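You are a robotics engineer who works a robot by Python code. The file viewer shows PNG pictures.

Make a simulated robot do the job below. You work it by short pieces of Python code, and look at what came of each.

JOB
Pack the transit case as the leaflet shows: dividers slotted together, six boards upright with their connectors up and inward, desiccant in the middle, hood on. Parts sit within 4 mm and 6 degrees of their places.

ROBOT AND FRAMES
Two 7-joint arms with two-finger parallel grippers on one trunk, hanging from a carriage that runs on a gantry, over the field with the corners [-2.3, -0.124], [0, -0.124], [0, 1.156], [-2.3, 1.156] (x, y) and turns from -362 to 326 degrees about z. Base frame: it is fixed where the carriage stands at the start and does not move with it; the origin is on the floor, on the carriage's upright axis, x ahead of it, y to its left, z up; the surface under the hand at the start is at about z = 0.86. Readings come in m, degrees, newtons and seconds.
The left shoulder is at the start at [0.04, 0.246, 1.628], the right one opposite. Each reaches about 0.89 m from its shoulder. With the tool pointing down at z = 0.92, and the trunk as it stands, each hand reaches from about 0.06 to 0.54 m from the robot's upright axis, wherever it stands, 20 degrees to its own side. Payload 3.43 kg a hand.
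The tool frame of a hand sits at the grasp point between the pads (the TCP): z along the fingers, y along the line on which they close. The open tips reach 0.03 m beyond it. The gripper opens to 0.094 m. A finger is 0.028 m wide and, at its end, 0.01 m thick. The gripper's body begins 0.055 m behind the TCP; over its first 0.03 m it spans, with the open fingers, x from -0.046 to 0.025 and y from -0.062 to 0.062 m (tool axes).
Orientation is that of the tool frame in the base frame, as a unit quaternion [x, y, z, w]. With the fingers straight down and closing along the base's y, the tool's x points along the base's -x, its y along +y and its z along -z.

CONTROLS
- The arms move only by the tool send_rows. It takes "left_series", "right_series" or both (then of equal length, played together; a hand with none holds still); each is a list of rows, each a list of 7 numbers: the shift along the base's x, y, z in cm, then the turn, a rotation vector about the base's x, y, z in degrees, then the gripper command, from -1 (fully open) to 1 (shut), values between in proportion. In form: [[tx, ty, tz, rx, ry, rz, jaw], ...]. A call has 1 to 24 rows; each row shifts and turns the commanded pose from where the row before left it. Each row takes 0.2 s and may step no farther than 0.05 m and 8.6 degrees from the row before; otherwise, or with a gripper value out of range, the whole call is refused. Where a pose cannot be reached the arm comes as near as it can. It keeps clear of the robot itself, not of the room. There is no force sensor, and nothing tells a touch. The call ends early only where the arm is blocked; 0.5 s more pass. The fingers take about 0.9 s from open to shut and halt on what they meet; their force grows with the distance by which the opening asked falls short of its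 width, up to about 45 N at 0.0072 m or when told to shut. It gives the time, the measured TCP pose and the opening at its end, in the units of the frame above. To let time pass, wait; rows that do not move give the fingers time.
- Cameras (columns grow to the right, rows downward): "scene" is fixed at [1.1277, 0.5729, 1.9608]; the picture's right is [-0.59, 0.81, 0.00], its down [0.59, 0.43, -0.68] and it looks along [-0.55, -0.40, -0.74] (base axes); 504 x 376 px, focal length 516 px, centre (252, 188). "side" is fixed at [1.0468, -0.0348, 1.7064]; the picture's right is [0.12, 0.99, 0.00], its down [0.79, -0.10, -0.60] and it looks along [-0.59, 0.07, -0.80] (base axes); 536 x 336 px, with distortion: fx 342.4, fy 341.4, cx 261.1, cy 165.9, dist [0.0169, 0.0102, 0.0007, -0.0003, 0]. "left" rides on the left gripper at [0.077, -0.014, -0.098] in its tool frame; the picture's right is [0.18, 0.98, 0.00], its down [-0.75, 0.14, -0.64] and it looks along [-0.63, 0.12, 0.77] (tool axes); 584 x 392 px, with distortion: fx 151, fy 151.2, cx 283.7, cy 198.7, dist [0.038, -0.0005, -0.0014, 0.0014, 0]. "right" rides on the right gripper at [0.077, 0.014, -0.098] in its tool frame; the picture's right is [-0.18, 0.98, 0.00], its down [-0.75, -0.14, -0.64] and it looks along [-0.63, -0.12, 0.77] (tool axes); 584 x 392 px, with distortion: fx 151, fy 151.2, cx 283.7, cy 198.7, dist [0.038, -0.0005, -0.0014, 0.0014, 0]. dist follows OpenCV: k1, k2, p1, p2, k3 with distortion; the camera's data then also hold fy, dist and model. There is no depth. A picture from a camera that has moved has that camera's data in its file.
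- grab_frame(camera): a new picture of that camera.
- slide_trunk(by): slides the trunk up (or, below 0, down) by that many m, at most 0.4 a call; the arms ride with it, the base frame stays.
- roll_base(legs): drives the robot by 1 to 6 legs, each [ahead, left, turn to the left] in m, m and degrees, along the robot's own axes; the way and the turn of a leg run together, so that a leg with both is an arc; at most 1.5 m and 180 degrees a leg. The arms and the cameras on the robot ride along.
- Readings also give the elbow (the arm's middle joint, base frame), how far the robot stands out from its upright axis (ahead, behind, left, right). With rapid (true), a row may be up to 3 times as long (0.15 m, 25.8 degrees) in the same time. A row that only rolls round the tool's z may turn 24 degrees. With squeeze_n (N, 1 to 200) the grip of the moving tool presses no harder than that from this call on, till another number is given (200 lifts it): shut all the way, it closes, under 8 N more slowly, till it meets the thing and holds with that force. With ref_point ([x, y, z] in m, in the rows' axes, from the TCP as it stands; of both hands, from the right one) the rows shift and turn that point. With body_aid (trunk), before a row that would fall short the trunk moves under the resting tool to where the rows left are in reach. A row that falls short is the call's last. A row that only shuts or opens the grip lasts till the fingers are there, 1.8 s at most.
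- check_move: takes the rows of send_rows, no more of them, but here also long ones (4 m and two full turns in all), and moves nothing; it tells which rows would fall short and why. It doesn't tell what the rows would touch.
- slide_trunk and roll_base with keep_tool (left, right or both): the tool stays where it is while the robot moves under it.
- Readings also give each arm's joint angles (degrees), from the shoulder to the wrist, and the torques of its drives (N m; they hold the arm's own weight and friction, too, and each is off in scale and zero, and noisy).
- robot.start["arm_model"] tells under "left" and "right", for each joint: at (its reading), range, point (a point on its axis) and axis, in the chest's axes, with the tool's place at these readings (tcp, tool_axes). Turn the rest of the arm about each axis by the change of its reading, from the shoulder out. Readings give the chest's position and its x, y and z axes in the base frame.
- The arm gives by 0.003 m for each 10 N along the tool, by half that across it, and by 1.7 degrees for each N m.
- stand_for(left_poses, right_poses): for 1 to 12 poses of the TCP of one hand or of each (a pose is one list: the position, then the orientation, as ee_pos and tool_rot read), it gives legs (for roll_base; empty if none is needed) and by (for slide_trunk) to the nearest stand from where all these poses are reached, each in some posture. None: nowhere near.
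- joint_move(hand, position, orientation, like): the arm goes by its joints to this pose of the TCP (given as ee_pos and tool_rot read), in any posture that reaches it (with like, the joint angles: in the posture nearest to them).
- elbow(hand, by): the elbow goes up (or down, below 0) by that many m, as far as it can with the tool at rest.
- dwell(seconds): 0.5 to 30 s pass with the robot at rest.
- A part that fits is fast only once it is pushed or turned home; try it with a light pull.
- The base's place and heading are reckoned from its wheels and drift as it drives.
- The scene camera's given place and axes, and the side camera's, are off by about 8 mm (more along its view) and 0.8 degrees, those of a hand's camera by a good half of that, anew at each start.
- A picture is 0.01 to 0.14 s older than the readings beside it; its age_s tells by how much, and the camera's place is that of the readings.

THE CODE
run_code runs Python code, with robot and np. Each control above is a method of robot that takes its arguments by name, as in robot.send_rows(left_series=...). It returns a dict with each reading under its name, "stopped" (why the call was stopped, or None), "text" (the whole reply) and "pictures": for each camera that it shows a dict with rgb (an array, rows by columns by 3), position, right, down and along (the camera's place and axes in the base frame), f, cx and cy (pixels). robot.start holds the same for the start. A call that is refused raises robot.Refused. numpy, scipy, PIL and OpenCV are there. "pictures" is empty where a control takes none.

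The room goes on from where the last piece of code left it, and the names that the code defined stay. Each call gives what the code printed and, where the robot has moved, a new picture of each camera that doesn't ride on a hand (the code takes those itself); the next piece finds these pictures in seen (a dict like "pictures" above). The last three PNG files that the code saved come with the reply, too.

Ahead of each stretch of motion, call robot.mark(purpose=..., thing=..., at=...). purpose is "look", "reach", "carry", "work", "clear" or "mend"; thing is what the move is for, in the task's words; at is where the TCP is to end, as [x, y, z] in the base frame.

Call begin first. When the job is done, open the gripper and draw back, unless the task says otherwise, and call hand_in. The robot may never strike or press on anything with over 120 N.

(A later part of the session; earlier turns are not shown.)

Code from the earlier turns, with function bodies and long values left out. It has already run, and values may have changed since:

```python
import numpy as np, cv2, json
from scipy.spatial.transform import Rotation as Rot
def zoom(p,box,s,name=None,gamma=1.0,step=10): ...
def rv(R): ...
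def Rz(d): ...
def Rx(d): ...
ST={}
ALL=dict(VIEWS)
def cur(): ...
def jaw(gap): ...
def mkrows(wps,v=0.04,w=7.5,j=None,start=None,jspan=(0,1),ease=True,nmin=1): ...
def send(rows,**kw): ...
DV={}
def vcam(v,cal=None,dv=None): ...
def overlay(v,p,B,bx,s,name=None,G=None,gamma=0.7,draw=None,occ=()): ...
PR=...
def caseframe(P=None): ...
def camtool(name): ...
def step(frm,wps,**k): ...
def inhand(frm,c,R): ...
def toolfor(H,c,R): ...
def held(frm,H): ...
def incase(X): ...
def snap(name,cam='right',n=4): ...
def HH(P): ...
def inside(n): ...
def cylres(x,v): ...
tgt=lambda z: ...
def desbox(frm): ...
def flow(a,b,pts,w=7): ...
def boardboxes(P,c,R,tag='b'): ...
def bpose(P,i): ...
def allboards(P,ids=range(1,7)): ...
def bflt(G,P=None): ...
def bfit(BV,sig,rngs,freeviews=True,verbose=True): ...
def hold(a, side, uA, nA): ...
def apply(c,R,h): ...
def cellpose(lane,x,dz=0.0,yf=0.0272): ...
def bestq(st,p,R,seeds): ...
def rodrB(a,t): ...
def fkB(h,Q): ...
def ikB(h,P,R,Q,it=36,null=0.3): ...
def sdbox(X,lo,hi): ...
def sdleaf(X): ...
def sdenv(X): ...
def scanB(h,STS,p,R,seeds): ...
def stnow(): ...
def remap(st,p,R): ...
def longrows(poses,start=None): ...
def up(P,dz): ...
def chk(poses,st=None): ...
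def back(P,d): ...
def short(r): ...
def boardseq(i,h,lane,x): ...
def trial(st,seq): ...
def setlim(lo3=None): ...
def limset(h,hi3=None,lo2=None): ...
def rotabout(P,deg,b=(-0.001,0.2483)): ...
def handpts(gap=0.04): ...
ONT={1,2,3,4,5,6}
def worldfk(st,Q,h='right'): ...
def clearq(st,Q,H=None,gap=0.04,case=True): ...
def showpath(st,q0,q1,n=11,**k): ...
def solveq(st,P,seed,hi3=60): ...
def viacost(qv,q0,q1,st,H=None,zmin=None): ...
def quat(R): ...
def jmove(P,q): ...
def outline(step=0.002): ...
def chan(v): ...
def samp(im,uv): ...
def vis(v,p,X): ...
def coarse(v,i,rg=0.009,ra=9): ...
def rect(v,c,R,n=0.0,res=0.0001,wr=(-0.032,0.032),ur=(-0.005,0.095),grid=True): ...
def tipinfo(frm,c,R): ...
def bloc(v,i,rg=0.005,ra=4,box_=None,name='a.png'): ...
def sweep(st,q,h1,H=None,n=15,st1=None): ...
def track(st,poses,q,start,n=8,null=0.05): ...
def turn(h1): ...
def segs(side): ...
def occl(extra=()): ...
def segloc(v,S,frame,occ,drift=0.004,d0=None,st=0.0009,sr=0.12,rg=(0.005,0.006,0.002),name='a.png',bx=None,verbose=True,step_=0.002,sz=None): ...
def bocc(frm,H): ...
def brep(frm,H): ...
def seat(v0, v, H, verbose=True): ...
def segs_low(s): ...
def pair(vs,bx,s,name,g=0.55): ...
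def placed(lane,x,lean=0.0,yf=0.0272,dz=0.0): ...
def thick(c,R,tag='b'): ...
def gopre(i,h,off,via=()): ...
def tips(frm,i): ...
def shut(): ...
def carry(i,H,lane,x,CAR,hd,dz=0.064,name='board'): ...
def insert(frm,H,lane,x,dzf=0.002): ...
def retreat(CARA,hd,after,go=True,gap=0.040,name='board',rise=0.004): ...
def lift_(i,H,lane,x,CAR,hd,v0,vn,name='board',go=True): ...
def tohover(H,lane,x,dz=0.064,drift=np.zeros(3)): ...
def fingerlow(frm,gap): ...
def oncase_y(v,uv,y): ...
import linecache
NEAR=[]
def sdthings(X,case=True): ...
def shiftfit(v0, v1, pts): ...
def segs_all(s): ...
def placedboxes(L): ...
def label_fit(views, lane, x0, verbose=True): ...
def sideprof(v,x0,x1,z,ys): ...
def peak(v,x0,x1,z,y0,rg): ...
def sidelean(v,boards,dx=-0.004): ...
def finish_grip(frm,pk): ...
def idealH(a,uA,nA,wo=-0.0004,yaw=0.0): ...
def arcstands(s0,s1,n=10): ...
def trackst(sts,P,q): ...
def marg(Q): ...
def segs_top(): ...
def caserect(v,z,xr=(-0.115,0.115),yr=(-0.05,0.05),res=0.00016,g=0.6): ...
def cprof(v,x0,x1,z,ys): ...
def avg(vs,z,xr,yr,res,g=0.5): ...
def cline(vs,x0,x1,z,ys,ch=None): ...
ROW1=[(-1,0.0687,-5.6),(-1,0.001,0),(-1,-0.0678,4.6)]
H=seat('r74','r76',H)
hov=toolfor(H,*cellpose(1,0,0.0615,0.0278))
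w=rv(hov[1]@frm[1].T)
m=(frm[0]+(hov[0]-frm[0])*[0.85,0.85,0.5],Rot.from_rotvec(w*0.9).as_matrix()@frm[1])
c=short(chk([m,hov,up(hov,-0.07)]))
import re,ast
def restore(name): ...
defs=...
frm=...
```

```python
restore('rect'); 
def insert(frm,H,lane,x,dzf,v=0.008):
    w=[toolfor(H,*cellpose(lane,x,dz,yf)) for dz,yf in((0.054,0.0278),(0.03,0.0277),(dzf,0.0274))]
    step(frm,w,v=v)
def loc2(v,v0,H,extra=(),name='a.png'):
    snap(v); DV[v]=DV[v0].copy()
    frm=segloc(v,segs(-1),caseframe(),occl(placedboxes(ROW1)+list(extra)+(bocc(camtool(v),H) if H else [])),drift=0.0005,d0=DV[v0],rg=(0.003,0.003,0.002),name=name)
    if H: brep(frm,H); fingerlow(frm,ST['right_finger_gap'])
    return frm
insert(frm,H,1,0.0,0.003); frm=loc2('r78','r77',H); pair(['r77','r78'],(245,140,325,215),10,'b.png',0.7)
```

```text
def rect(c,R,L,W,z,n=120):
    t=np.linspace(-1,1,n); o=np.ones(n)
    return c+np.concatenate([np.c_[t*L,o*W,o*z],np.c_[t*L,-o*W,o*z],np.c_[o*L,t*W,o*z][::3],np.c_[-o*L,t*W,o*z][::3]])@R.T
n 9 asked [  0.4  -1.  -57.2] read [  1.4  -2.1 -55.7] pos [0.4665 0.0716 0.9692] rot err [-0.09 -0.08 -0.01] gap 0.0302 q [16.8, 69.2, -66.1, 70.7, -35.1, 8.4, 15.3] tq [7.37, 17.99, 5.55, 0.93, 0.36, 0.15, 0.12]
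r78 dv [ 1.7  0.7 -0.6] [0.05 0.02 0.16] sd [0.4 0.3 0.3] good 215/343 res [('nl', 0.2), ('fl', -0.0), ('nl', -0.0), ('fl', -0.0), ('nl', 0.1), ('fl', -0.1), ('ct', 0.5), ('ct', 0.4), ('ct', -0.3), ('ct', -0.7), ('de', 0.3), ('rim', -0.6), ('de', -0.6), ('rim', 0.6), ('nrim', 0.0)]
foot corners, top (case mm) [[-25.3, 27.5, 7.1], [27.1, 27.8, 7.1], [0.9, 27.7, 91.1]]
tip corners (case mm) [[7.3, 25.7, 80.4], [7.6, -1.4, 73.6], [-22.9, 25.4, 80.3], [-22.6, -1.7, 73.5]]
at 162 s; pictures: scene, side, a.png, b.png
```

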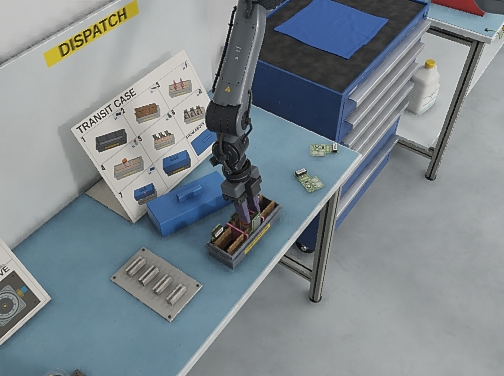

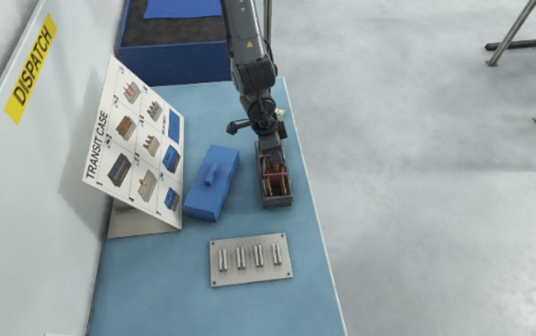

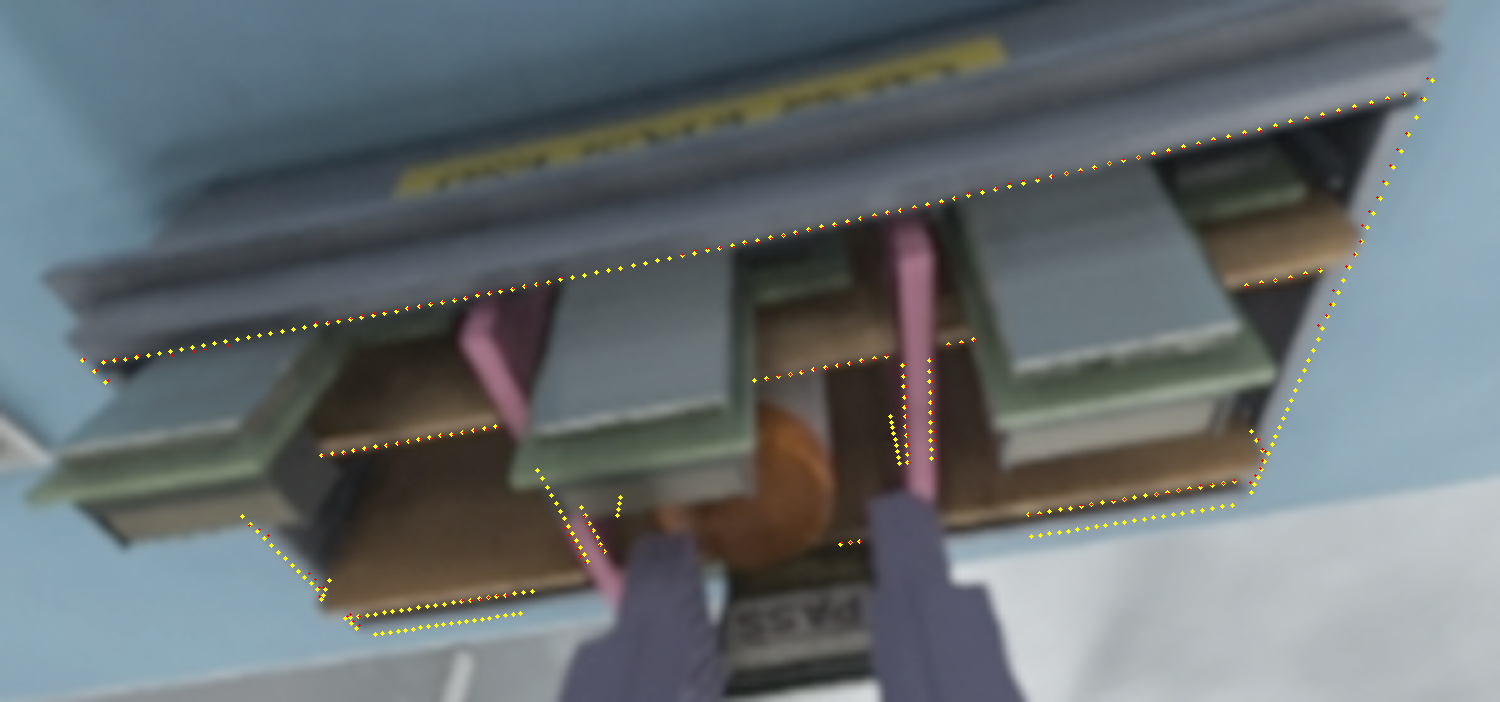

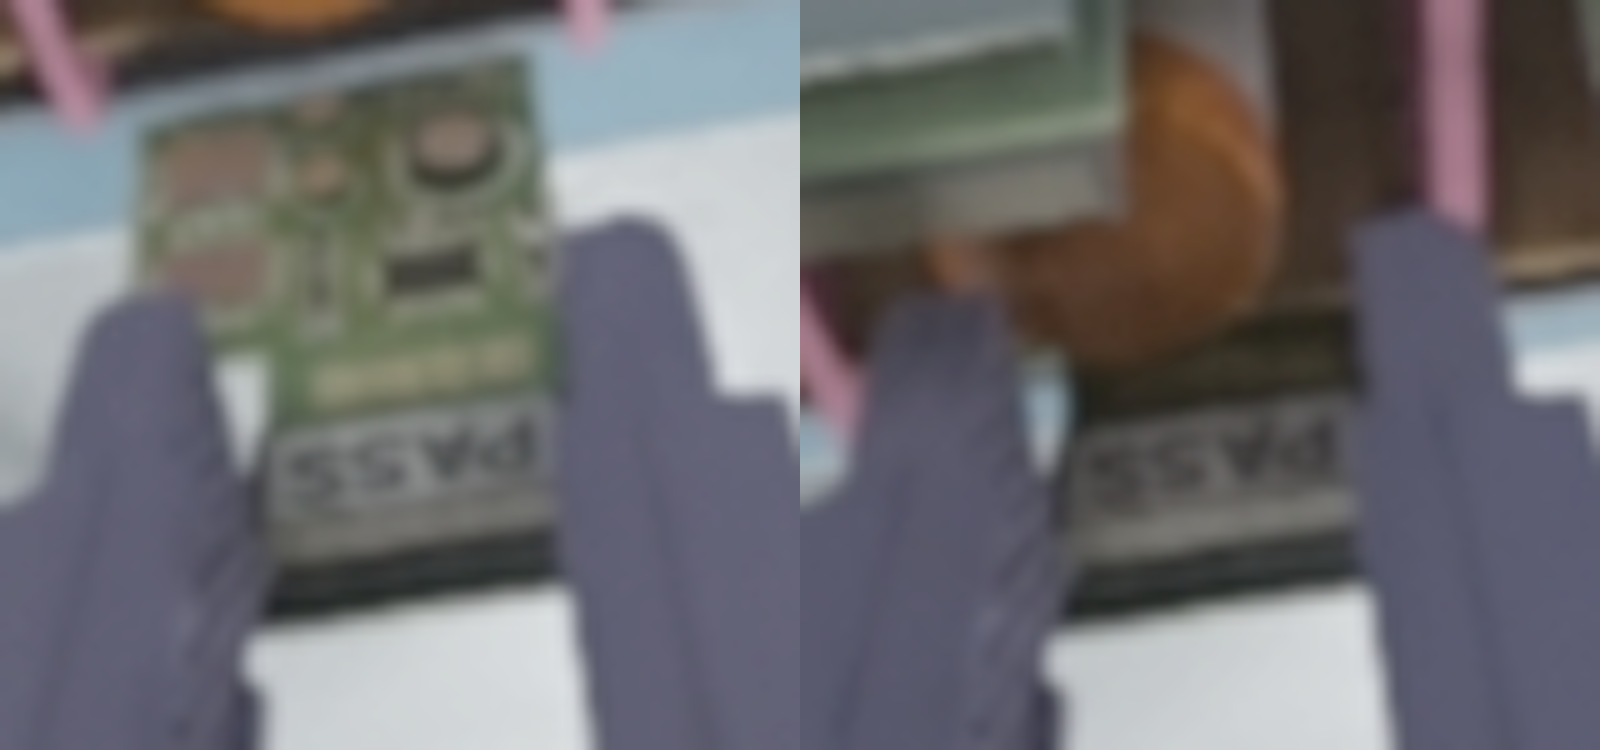

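```python
fin=(frm[0]+[-0.0007,-0.0008,-0.0047],frm[1])
step(frm,[fin]); frm=loc2('r79','r78',H,name=None)
ft=incase(held(frm,H)[0])*1000; zb=incase(frm[0]+frm[1]@[0.014,0,0.03])[2]*1000; print(ft,zb)
if ft[2]<3.8 and zb>68 and 26<ft[1]<27.8 and abs(ft[0])<1.8:
    robot.mark(purpose='clear',thing='board 4',at=back(cur(),0.04)[0].tolist())
    r=send([[0,0,0,0,0,0,jaw(0.043)]]); print(ST['right_finger_gap'],r['t']); snap('r80'); pair(['r79','r80'],(245,140,325,215),10,'a.png',0.7)
```

```text
n 1 asked [-0.7 -0.8 -4.7] read [-1.2  0.1 -5.2] pos [0.4653 0.0717 0.964 ] rot err [-0.04 -0.09 -0.25] gap 0.0302 q [16.7, 68.7, -66.2, 69.8, -34.8, 8.7, 14.9] tq [7.32, 17.34, 5.46, 0.29, 0.32, 0.3, 0.03]
r79 dv [2.  0.6 0.3] [0.08 0.04 0.26] sd [0.3 0.3 0.3] good 167/335 res [('nl', 0.0), ('nl', -0.1), ('nl', 0.1), ('ct', 0.5), ('ct', 0.3), ('ct', -0.2), ('ct', -0.4), ('cv', -0.4), ('de', -0.0), ('rim', -0.6), ('de', -0.5), ('rim', 1.0), ('nrim', 0.2)]
foot corners, top (case mm) [[-26.3, 27.1, 2.5], [26.1, 27.3, 2.5], [-0.1, 27.3, 86.5]]
tip corners (case mm) [[6.3, 25.3, 75.8], [6.6, -1.9, 69.0], [-23.9, 25.0, 75.7], [-23.6, -2.2, 68.9]]
[-0.1112 27.2358  2.5099] 68.946273396576
0.0428 163.4
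at 163 s; pictures: scene, side, a.png
```

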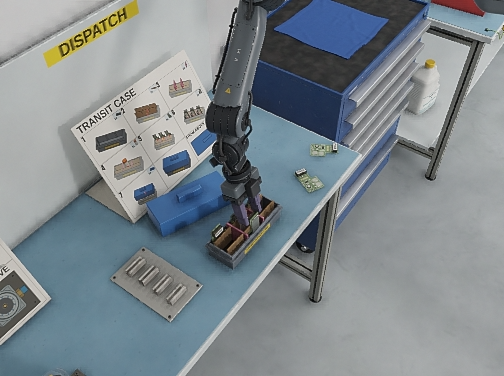

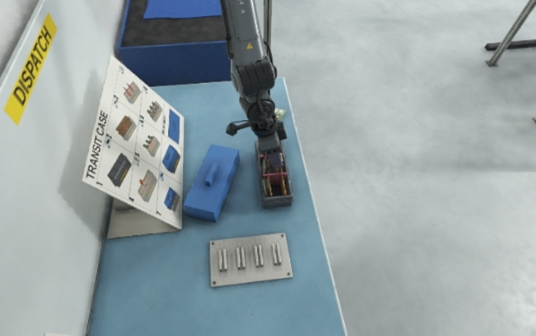

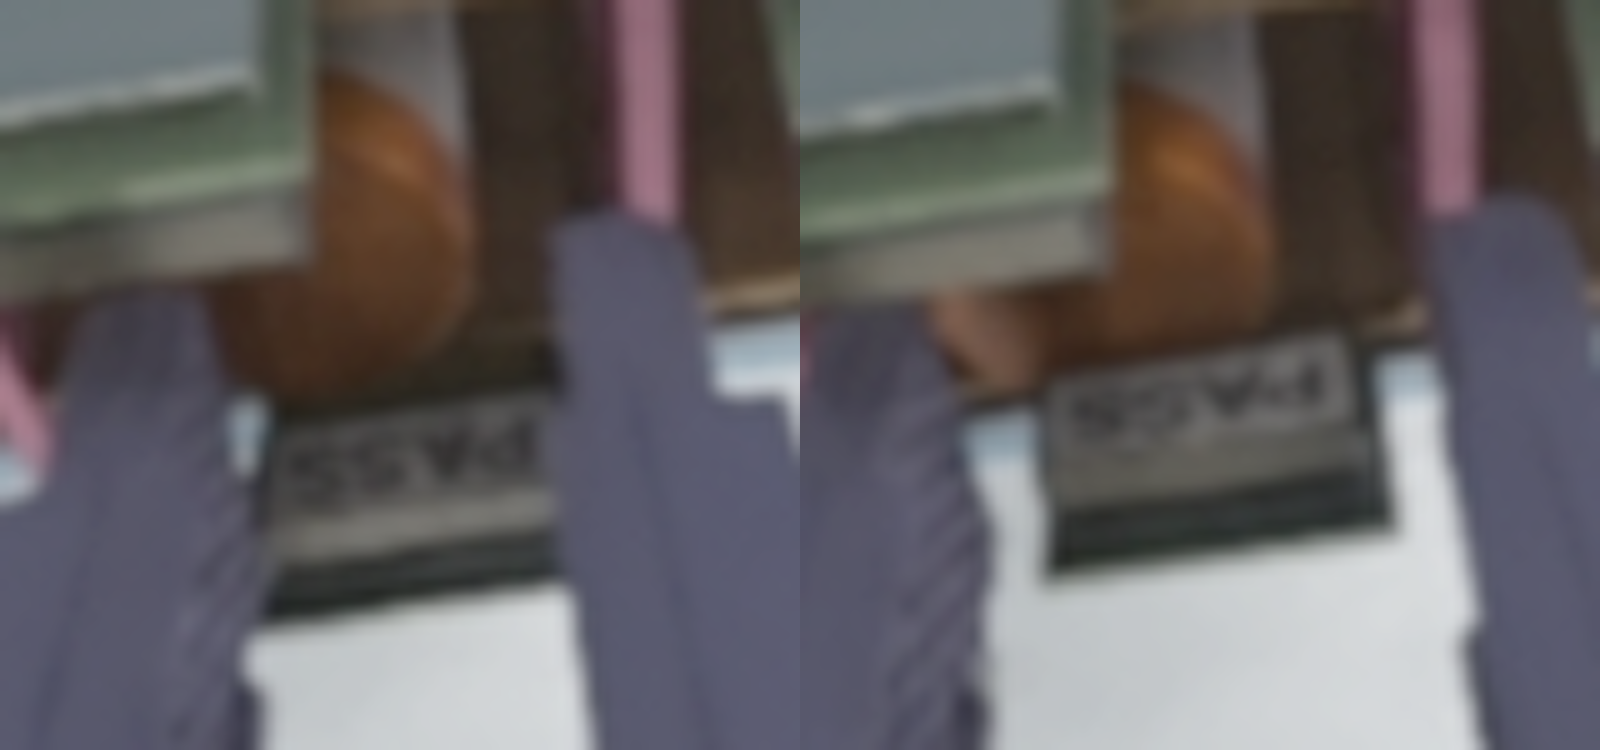

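```python
NEAR.append(0.0); p,R=cur(); S=stnow()
h4=hold(59,1,0.0748,0.002); pk4=apply(*bpose(PR,4),h4); u4=bpose(PR,4)[1][:,1]; pre4=(pk4[0]+u4*0.012+[0,0,0.03],pk4[1])
limset('right',60,-15); s,q=scanB('right',[S],*pre4,[[-5,55,-80,58,45,48,-128]]); s2,q2=scanB('right',[S],*pk4,[q[0]]); limset('right'); qpre=q[0]; print(np.round(qpre),s,np.round(q2),s2,{k:int(v[0]*1000) for k,v in clearq(S,q2[0])[0].items() if v[0]<0.05})
for off,yaw in(([-0.01,-0.005,0.075],0),([-0.05,-0.01,0.085],25)):
    r1=(p+[0,-0.003,0.03],R); r2=(p+off,Rz(yaw)@R); Q=track(S,[r1,r2],ST['right_joint angles'],(p,R)); print(np.round(Q[-1]),short(chk([r1,r2]))); showpath(S,Q[-1],qpre,11)
```

```text
[ -31.   41.  -49.   36.   43.   65. -131.] [34.2838] [[ -25.   36.  -45.   27.   28.   71. -143.]] [25.1697] {'env': 2, 'b4': -2, 'b6': 28}
[ 15.  82. -65.  86. -35.   7.  22.] OK
tcp [[0.455, 0.066, 1.039], [0.457, 0.083, 1.011], [0.454, 0.094, 0.987], [0.445, 0.1, 0.966], [0.43, 0.101, 0.948], [0.409, 0.097, 0.934], [0.38, 0.09, 0.923], [0.344, 0.079, 0.916], [0.3, 0.067, 0.914], [0.248, 0.054, 0.917], [0.191, 0.043, 0.925]]
env [141 110  82  58  39  26  13   7   8  17  32]
case [ 57  28   3   1 -18 -21 -23 -11  27  75 133]
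hood [122 117  95  70  49  32  26  37  65 109 161]
b4 [228 209 192 176 148 128 114  86  49  26  23]
b6 [336 332 304 274 247 226 208 175 118  70  54]
[ 17.  85. -68.  91. -39.   8.  -1.] OK
tcp [[0.415, 0.061, 1.049], [0.423, 0.081, 1.02], [0.426, 0.095, 0.994], [0.423, 0.104, 0.972], [0.414, 0.107, 0.953], [0.398, 0.104, 0.938], [0.373, 0.096, 0.926], [0.34, 0.085, 0.918], [0.298, 0.071, 0.915], [0.248, 0.057, 0.917], [0.191, 0.043, 0.925]]
env [151 118  88  64  45  29  16  10  10  18  32]
case [ 67  34  25   7 -12 -13 -18  -9  28  75 133]
hood [115 106 100  73  56  41  31  39  66 110 161]
b4 [208 187 172 160 149 132 115  83  46  26  23]
b6 [303 299 284 262 243 227 211 171 115  69  54]
at 163 s; pictures: scene, side
```

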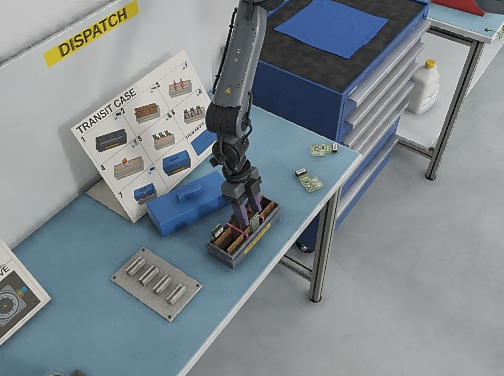

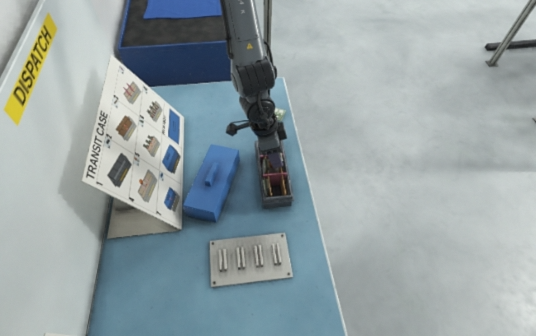

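```python
def rotfrac(R0,R1,f): return Rot.from_rotvec(rv(R1@R0.T)*f).as_matrix()@R0
def pathok(wps,H=None,extra=(),gap=0.043,q=None,start=None,st=None):
    st=st or stnow(); Q=track(st,wps,ST['right_joint angles'] if q is None else q,start or cur(),n=6); d,_=clearq(st,Q,H,gap)
    c=short(chk(list(wps)+list(extra))) if q is None else ''
    print(c,'end q',np.round(Q[-1]),'marg',np.round(marg(Q))[::2].astype(int).tolist(),{k:np.round(v*1000).astype(int).tolist() for k,v in d.items() if v.min()<0.03}); return c=='OK'
pre4=(pk4[0]+u4*0.010+[0,0,0.024],pk4[1]); print(np.degrees(rv(pre4[1]@R.T)))
wps=[(p+[0,-0.003,0.03],R),(np.array([0.425,0.06,1.035]),rotfrac(R,pre4[1],0.2)),(np.array([0.29,0.045,1.005]),rotfrac(R,pre4[1],0.62)),(pre4[0]+[0.012,-0.004,0.035],rotfrac(R,pre4[1],0.92)),pre4]
ok=pathok(wps,extra=[pk4]); print(len(mkrows(wps,v=0.03,w=8.3)))
```

```text
[-22.5009 -93.4495 126.3111]
OK end q [ -25.   34.  -51.   21.   54.   71. -120.] marg [49, 49, 49, 48, 57, 52, 47, 45, 47, 30, 22, 14, 7, 11, 20, 19] {'env': [68, 71, 76, 81, 86, 91, 96, 102, 107, 113, 119, 125, 131, 125, 118, 112, 106, 101, 97, 89, 82, 75, 69, 63, 57, 52, 47, 42, 37, 31, 26], 'case': [-7, -6, -1, 4, 8, 10, 13, 17, 23, 28, 34, 40, 46, 41, 37, 35, 40, 50, 63, 71, 79, 86, 96, 107, 120, 121, 123, 124, 126, 129, 131], 'b4': [197, 198, 200, 202, 204, 207, 209, 207, 205, 204, 203, 203, 204, 188, 174, 160, 147, 133, 121, 109, 97, 85, 73, 61, 51, 45, 40, 34, 28, 22, 17]}
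22
at 163 s; pictures: scene, side
```

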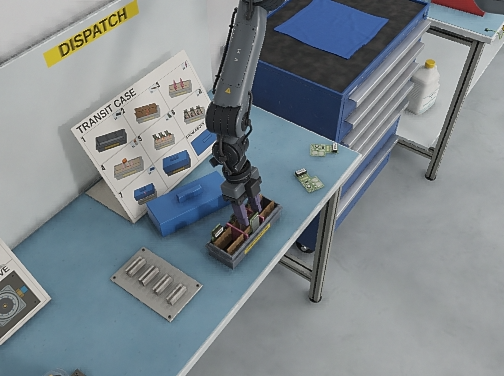

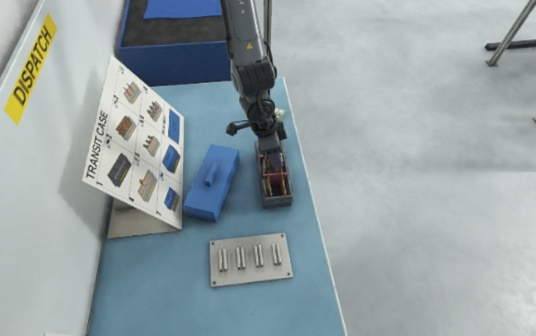

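```python
robot.mark(purpose='reach',thing='board 5',at=pk4[0].tolist())
step((p,R),wps,v=0.03,w=8.3,j=jaw(0.040),jspan=(0.3,0.6)); print(ST['chest position'])
frm=bloc('r81',4,0.008,4); snap('d60','side'); zoom(ALL['d60'],(245,125,305,215),10,'b.png')
```

```text
n 22 asked [-273.8  -26.9  -45.1] read [-274.7  -27.7  -45.3] pos [0.1906 0.0436 0.9187] rot err [-0.17 -0.01 -0.21] gap 0.0401 q [-24.6, 32.9, -51.1, 18.6, 55.4, 72.1, -117.9] tq [-6.47, 12.33, 0.36, -2.26, 1.27, 0.34, 0.07]
[-0.0053, 0.4624, 1.5901]
coarse r81 4 38.0 [ 0.5 -0.7  0. ] 1.0
b4x 0.2305(0.9), b4y 0.1399(0.9), b4a 154.3786(4.6)
r81 [-0. -0.  0.] [-0.01 -0.02  0.  ]
A [-6.8 85.8 25.2] B [-7.1 71.3 49.2] w off 1.2 tilt 58.9 y axis [1.26 0.08]
at 169 s; pictures: scene, side, a.png, b.png
```

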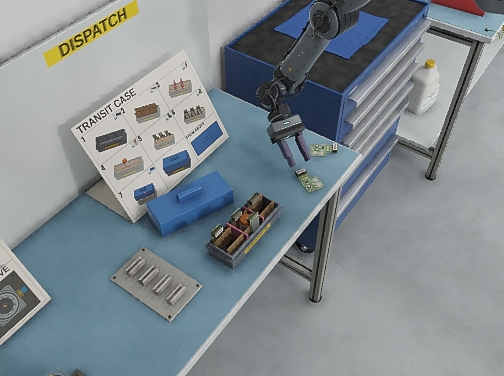

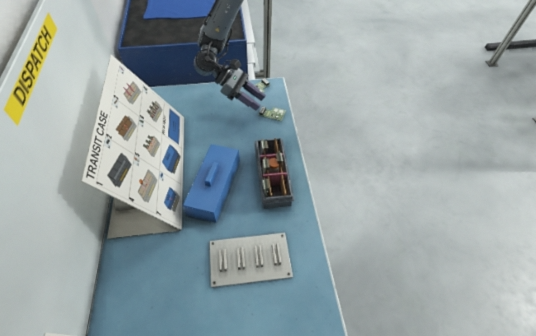

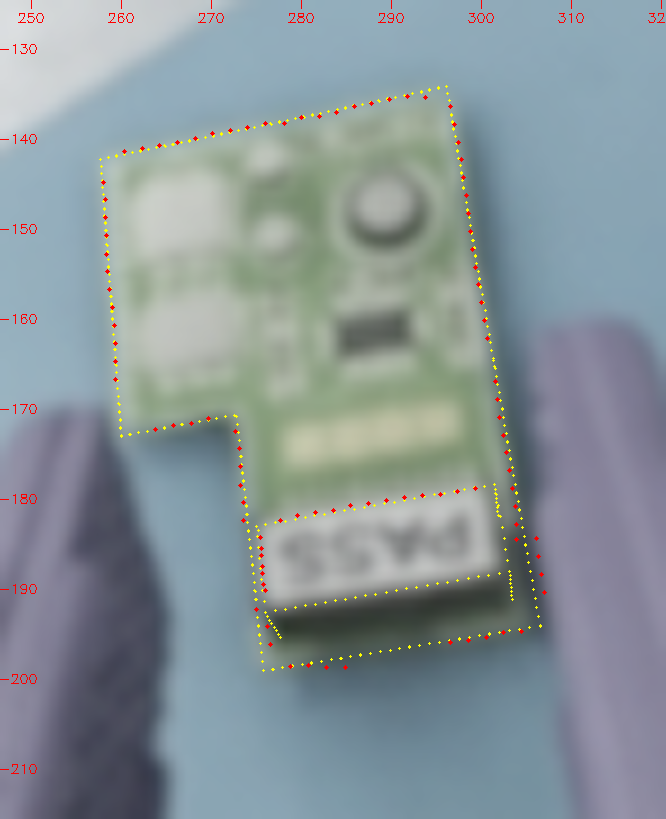

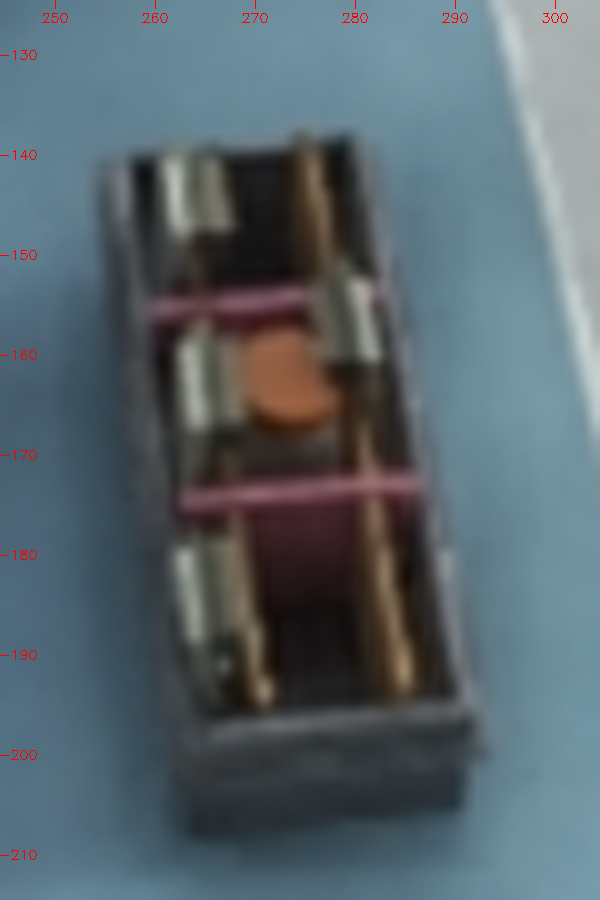

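```python
pk4=apply(*bpose(PR,4),h4); pk4=(pk4[0],Rz(-0.5)@pk4[1]); off=cur()[0]-frm[0]
c=short(chk([(pk4[0]+off,pk4[1]),up((pk4[0]+off,pk4[1]),-0.006)])); print(c)
if c=='OK':
    step(frm,[pk4],v=0.009); print(ST['chest position']); frm=bloc('r82',4,0.003,2)
```

```text
OK
n 4 asked [  6.4   9.1 -23.2] read [  7.1   8.2 -23.2] pos [0.1977 0.0518 0.8955] rot err [-0.06  0.03  0.21] gap 0.0401 q [-20.7, 30.8, -47.3, 15.0, 37.4, 76.6, -134.1] tq [-5.4, 11.58, 0.35, -2.54, 1.12, 0.51, 0.12]
[-0.0051, 0.4616, 1.5894]
coarse r82 4 40.0 [0. 0. 0.] 0.0
b4x 0.2301(0.9), b4y 0.1394(0.8), b4a 154.0868(4.3)
r82 [-0.   0.   0.1] [-0.03 -0.02  0.  ]
A [-9.1 74.2  2.4] B [-9.1 59.8 26.4] w off -0.9 tilt 59.0 y axis [0.02 0.06]
at 170 s; pictures: scene, side, a.png
```

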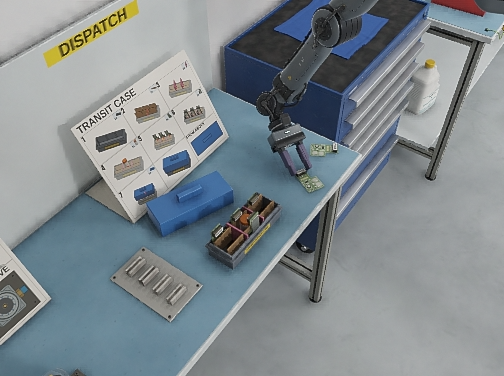

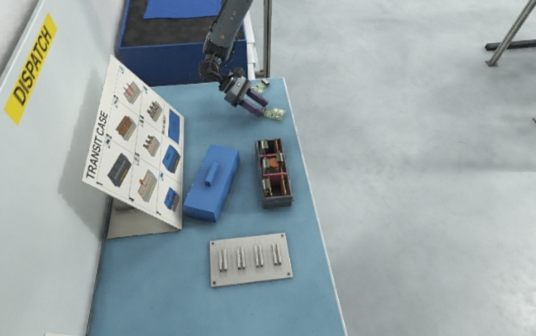

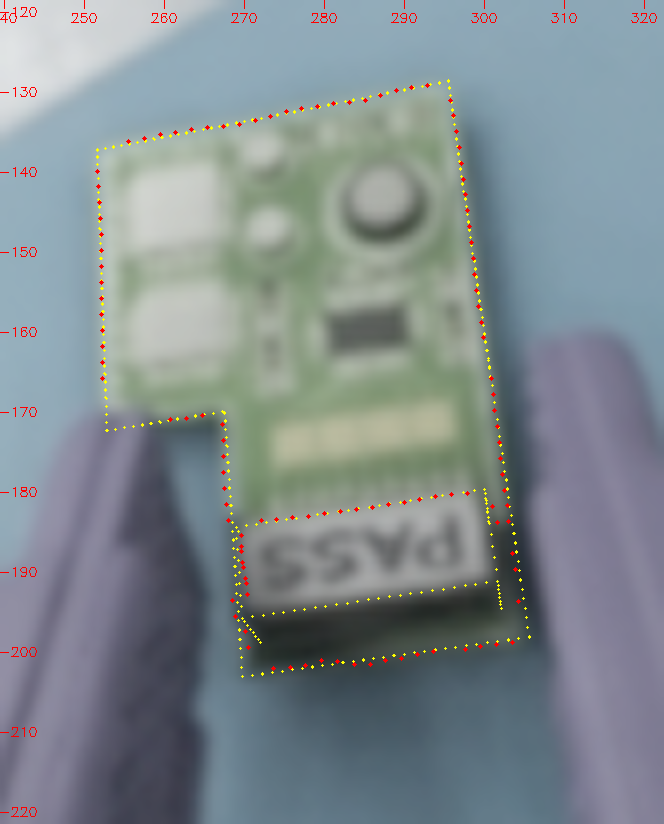

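```python
shut(); frm=bloc('r83',4,0.003,2); H=inhand(frm,*bpose(PR,4)); ONT.discard(4)
p,R=cur(); DR=DV['r77'][:3].copy(); hov=toolfor(H,*cellpose(1,-0.0676,0.063,0.0278)); hov=(hov[0]-DR,hov[1]); plc=toolfor(H,*cellpose(1,-0.0676)); print(hov[0],np.degrees(rv(hov[1]@R.T)))
wps=[(p+[0,0,0.025],R),(p+[0.025,0.0,0.11],rotfrac(R,hov[1],0.2)),(np.array([0.31,0.06,1.05]),rotfrac(R,hov[1],0.62)),(hov[0]+[-0.012,0.002,0.03],rotfrac(R,hov[1],0.95)),hov]
ok=pathok(wps,H,extra=[plc],gap=0.03); print(len(mkrows(wps,v=0.03,w=8.3)))
```

```text
gap 0.0303 [0.1978 0.0518 0.8955] [-5.74, 11.83, 0.68, -2.61, 1.04, 0.51, 0.07] 171.3
coarse r83 4 42.0 [0.4 0.3 0. ] 1.0
b4x 0.2302(0.9), b4y 0.1389(0.8), b4a 155.1847(4.9)
r83 [ 0.   0.  -0.5] [-0.04 -0.   -0.  ]
A [-7.5 74.   1.8] B [-7.7 59.5 25.8] w off 0.6 tilt 58.9 y axis [1.11 0.05]
[0.3989 0.0674 1.0211] [  25.4322  113.6403 -113.8236]
OK end q [-13.  80. -46.  82. -23.  27.  18.] marg [13, 18, 23, 28, 27, 28, 29, 29, 30, 33, 37, 42, 47, 48, 51, 53] {'env': [-2, 3, 8, 12, 16, 20, 24, 36, 47, 58, 69, 80, 90, 90, 90, 90, 91, 92, 95, 92, 90, 89, 89, 90, 91, 87, 82, 77, 73, 68, 64], 'case': [113, 113, 113, 113, 113, 113, 113, 105, 98, 91, 87, 85, 84, 71, 60, 52, 47, 43, 38, 33, 30, 29, 30, 32, 25, 22, 20, 19, 16, 12, 7]}
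22
at 171 s; pictures: scene, side, a.png
```

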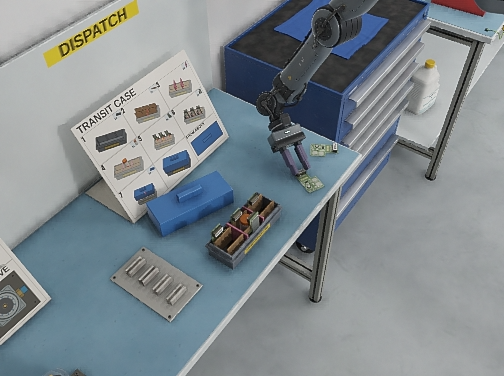

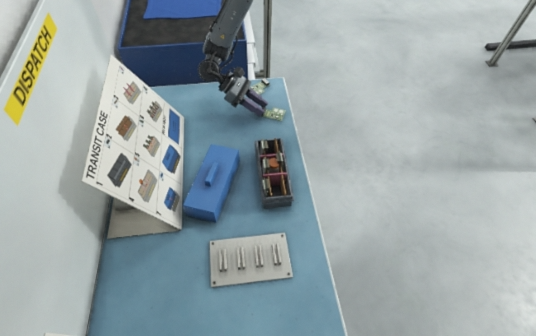

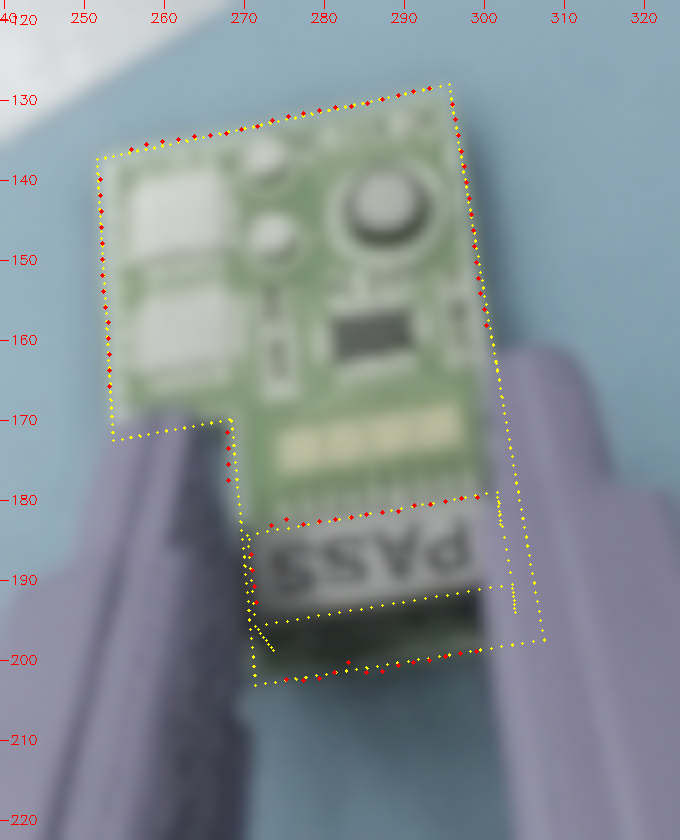

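```python
H=idealH(58.95,0.0741,0.0021,-0.0003)
hov=toolfor(H,*cellpose(1,-0.0676,0.063,0.0278)); hov=(hov[0]-DR,hov[1]); plc=toolfor(H,*cellpose(1,-0.0676))
wps=[(p+[0,0,0.025],R),(p+[0.025,0.0,0.11],rotfrac(R,hov[1],0.2)),(np.array([0.31,0.06,1.05]),rotfrac(R,hov[1],0.62)),(hov[0]+[-0.012,0.002,0.03],rotfrac(R,hov[1],0.95)),hov]
robot.mark(purpose='carry',thing='board 5',at=plc[0].tolist())
step((p,R),wps,v=0.03,w=8.3); ROW2=[(1,0.0,4.0)]
frm=loc2('r84','r77',H,placedboxes(ROW2)); H2=seat('r83','r84',H); brep(frm,H2)
overlay('r84',vcam('r84'),boardboxes(PR,*held(frm,H)),(235,110,325,215),9,'b.png')
```

```text
n 22 asked [199.7  15.3 125.7] read [198.9  17.4 124.9] pos [0.3967 0.0692 1.0204] rot err [ 0.21  0.09 -0.17] gap 0.0303 q [-2.5, 82.0, -60.8, 83.4, -15.6, 27.3, 21.3] tq [4.43, 19.74, 4.5, 0.45, 0.63, 0.49, 0.03]
r84 dv [2.1 0.7 0.1] [ 0.14 -0.03  0.17] sd [0.4 0.4 0.4] good 242/417 res [('nl', 0.1), ('fl', -0.7), ('nl', -0.0), ('fl', -0.3), ('nl', 0.5), ('fl', -0.2), ('ct', 0.5), ('ct', 0.0), ('ct', 0.2), ('cv', -0.5), ('ce', 0.3), ('ct', -0.1), ('ct', -0.3), ('ct', -0.6), ('ct', -0.4), ('ce', -0.4), ('rim', 0.2), ('de', -0.5), ('rim', 0.7), ('nrim', 0.6), ('frim', -0.7)]
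foot corners, top (case mm) [[-95.4, 31.1, 65.4], [-43.0, 31.2, 65.3], [-69.1, 30.8, 149.4]]
tip corners (case mm) [[-62.5, 28.7, 139.4], [-62.4, 4.8, 124.9], [-92.8, 28.6, 139.5], [-92.7, 4.7, 124.9]]
seat change mm [0.33 0.88 0.36] deg [-0.72  0.14 -0.35] rms 0.58
foot corners, top (case mm) [[-95.6, 29.7, 66.3], [-43.2, 30.0, 65.9], [-68.8, 30.5, 150.1]]
at 176 s; pictures: scene, side, a.png, b.png
```

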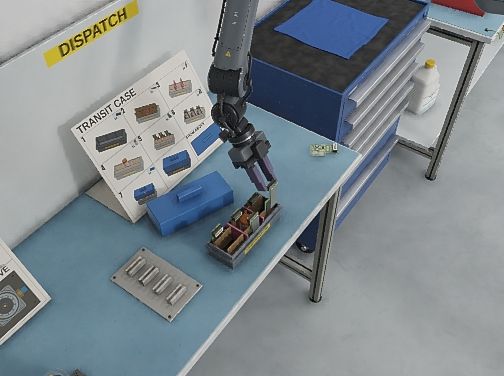

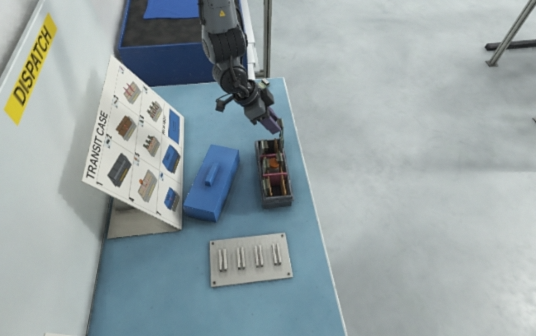

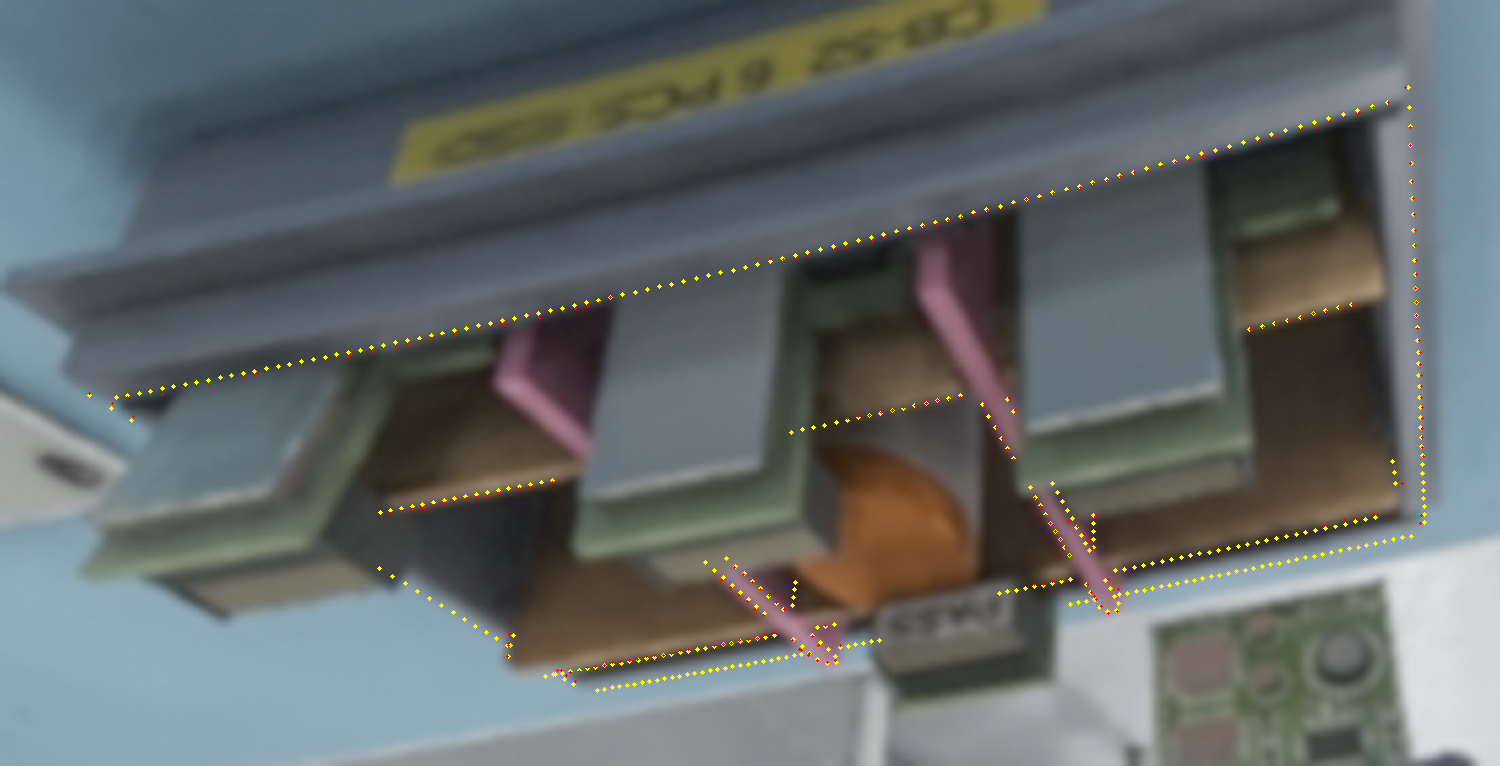

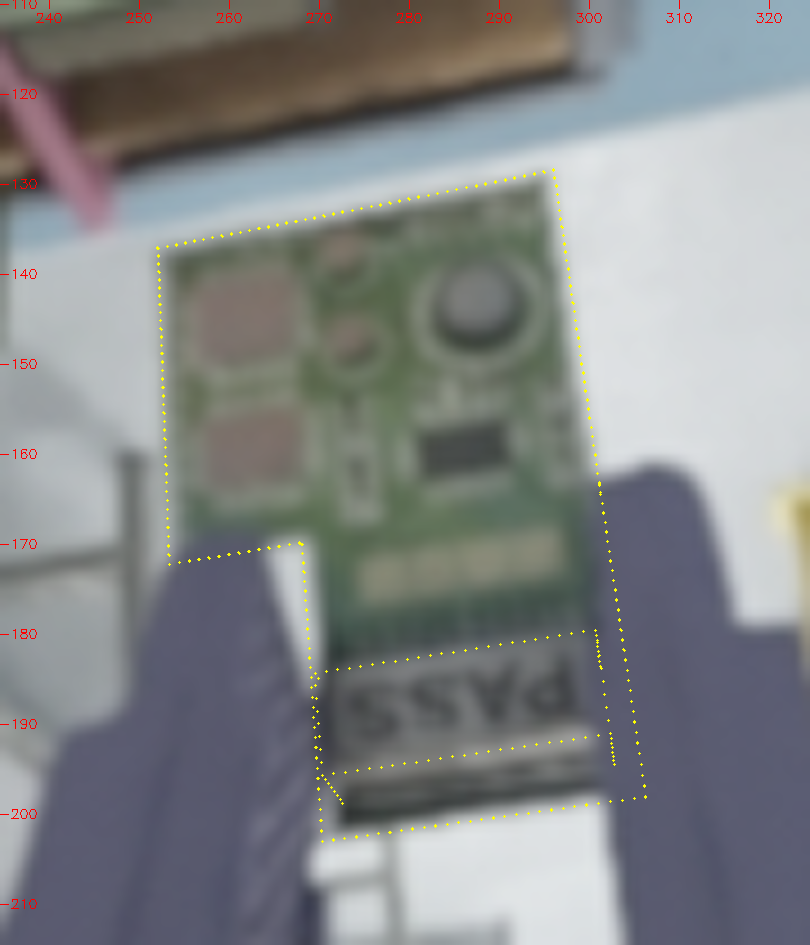

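```python
w=[toolfor(H,*cellpose(1,-0.0676,dz,yf)) for dz,yf in((0.058,0.0281),(0.0515,0.0275))]
step(frm,w,v=0.007); frm=loc2('r85','r84',H,placedboxes(ROW2))
```

```text
n 2 asked [  1.4  -3.2 -11.2] read [  2.6  -3.5 -10.2] pos [0.3993 0.0657 1.0102] rot err [-0.28  0.36 -0.52] gap 0.0303 q [-1.7, 80.1, -60.8, 80.8, -17.0, 27.5, 20.5] tq [3.89, 19.6, 4.42, 0.38, 0.58, 0.41, 0.12]
r85 dv [ 1.4  0.6 -0.4] [0.13 0.02 0.26] sd [0.4 0.4 0.4] good 232/381 res [('nl', 0.1), ('fl', -0.9), ('nl', -0.3), ('fl', -0.6), ('nl', 0.5), ('fl', -0.6), ('ct', 0.5), ('ct', 0.6), ('ct', -0.1), ('ct', 0.4), ('cv', -0.6), ('ce', 0.3), ('ct', -0.1), ('ct', -0.7), ('ct', -0.2), ('ce', 0.9), ('rim', 0.0), ('de', -0.4), ('rim', 0.8), ('nrim', 0.4), ('frim', -0.1)]
foot corners, top (case mm) [[-93.5, 27.9, 54.6], [-41.1, 27.6, 54.2], [-66.7, 27.9, 138.4]]
tip corners (case mm) [[-60.2, 25.7, 128.5], [-60.4, 1.7, 114.1], [-90.5, 25.9, 128.7], [-90.7, 1.9, 114.3]]
at 177 s; pictures: scene, side, a.png
```

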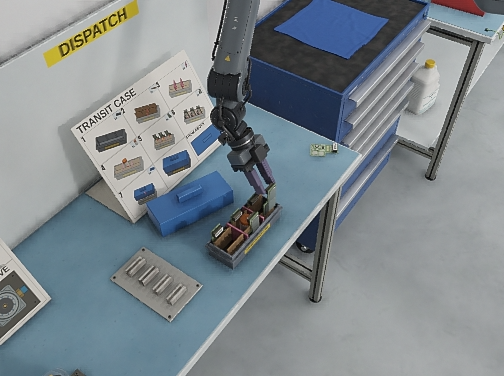

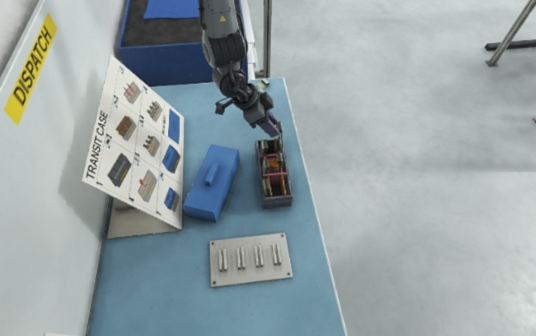

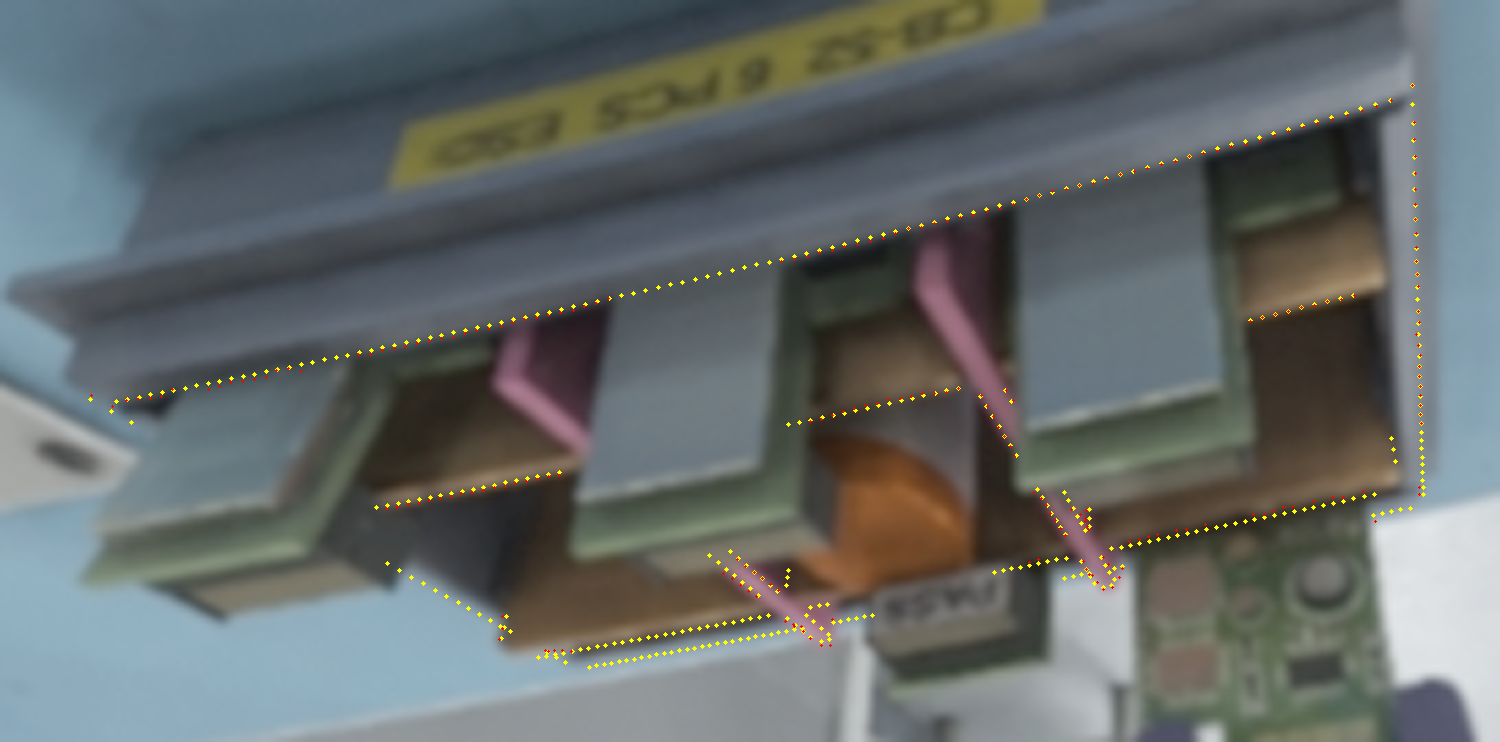

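```python
def cellT(lane,x,dz,yf,tilt=0.0):
    c,R=cellpose(lane,x,dz,yf); return c,R@Rx(-tilt)
def gapfar(frm,yz=(-0.0112,0.0812)):
    b=incase(frm[0]+frm[1]@[0.014,0,0.03]); b2=incase(frm[0]+frm[1]@[0.014,0,0.0]); t=(b2-b)[1:]; t/=np.linalg.norm(t); d=np.array(yz)-b[1:]; print('finger gap to far connector %.1f mm'%(1000*(t[0]*d[1]-t[1]*d[0])))
w=[toolfor(H,*cellT(1,-0.0676,dz,yf,t)) for dz,yf,t in((0.03,0.0273,0.2),(0.0025,0.0268,0.8))]; gapfar(w[-1])
step(frm,w,v=0.008); frm=loc2('r86','r85',H,placedboxes(ROW2)); gapfar(frm)
snap('d61','side'); zoom(ALL['d61'],(245,115,305,175),14,'b.png')
```

```text
finger gap to far connector 2.9 mm
n 8 asked [ -0.8   0.2 -49.1] read [ -0.3  -1.6 -49.4] pos [0.399  0.0641 0.9608] rot err [-0.25 -0.18 -0.08] gap 0.0303 q [1.2, 71.3, -62.4, 70.0, -19.8, 28.2, 14.8] tq [5.04, 18.57, 4.19, 0.11, 0.37, 0.5, 0.07]
r86 dv [ 1.1  0.4 -0.5] [ 0.18 -0.04  0.36] sd [0.3 0.4 0.4] good 158/285 res [('nl', 0.1), ('fl', -0.4), ('nl', 0.1), ('nl', 0.8), ('fl', -1.0), ('ct', 0.1), ('ct', -0.1), ('ct', 0.3), ('rim', 0.1), ('de', -0.6), ('rim', 0.6), ('nrim', 0.2), ('frim', -0.9)]
foot corners, top (case mm) [[-94.0, 24.9, 4.7], [-41.6, 25.2, 4.9], [-68.1, 26.3, 88.8]]
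tip corners (case mm) [[-61.4, 24.1, 79.0], [-61.2, -0.1, 64.9], [-91.7, 23.9, 78.9], [-91.5, -0.3, 64.8]]
finger gap to far connector 1.3 mm
at 179 s; pictures: scene, side, a.png, b.png
```

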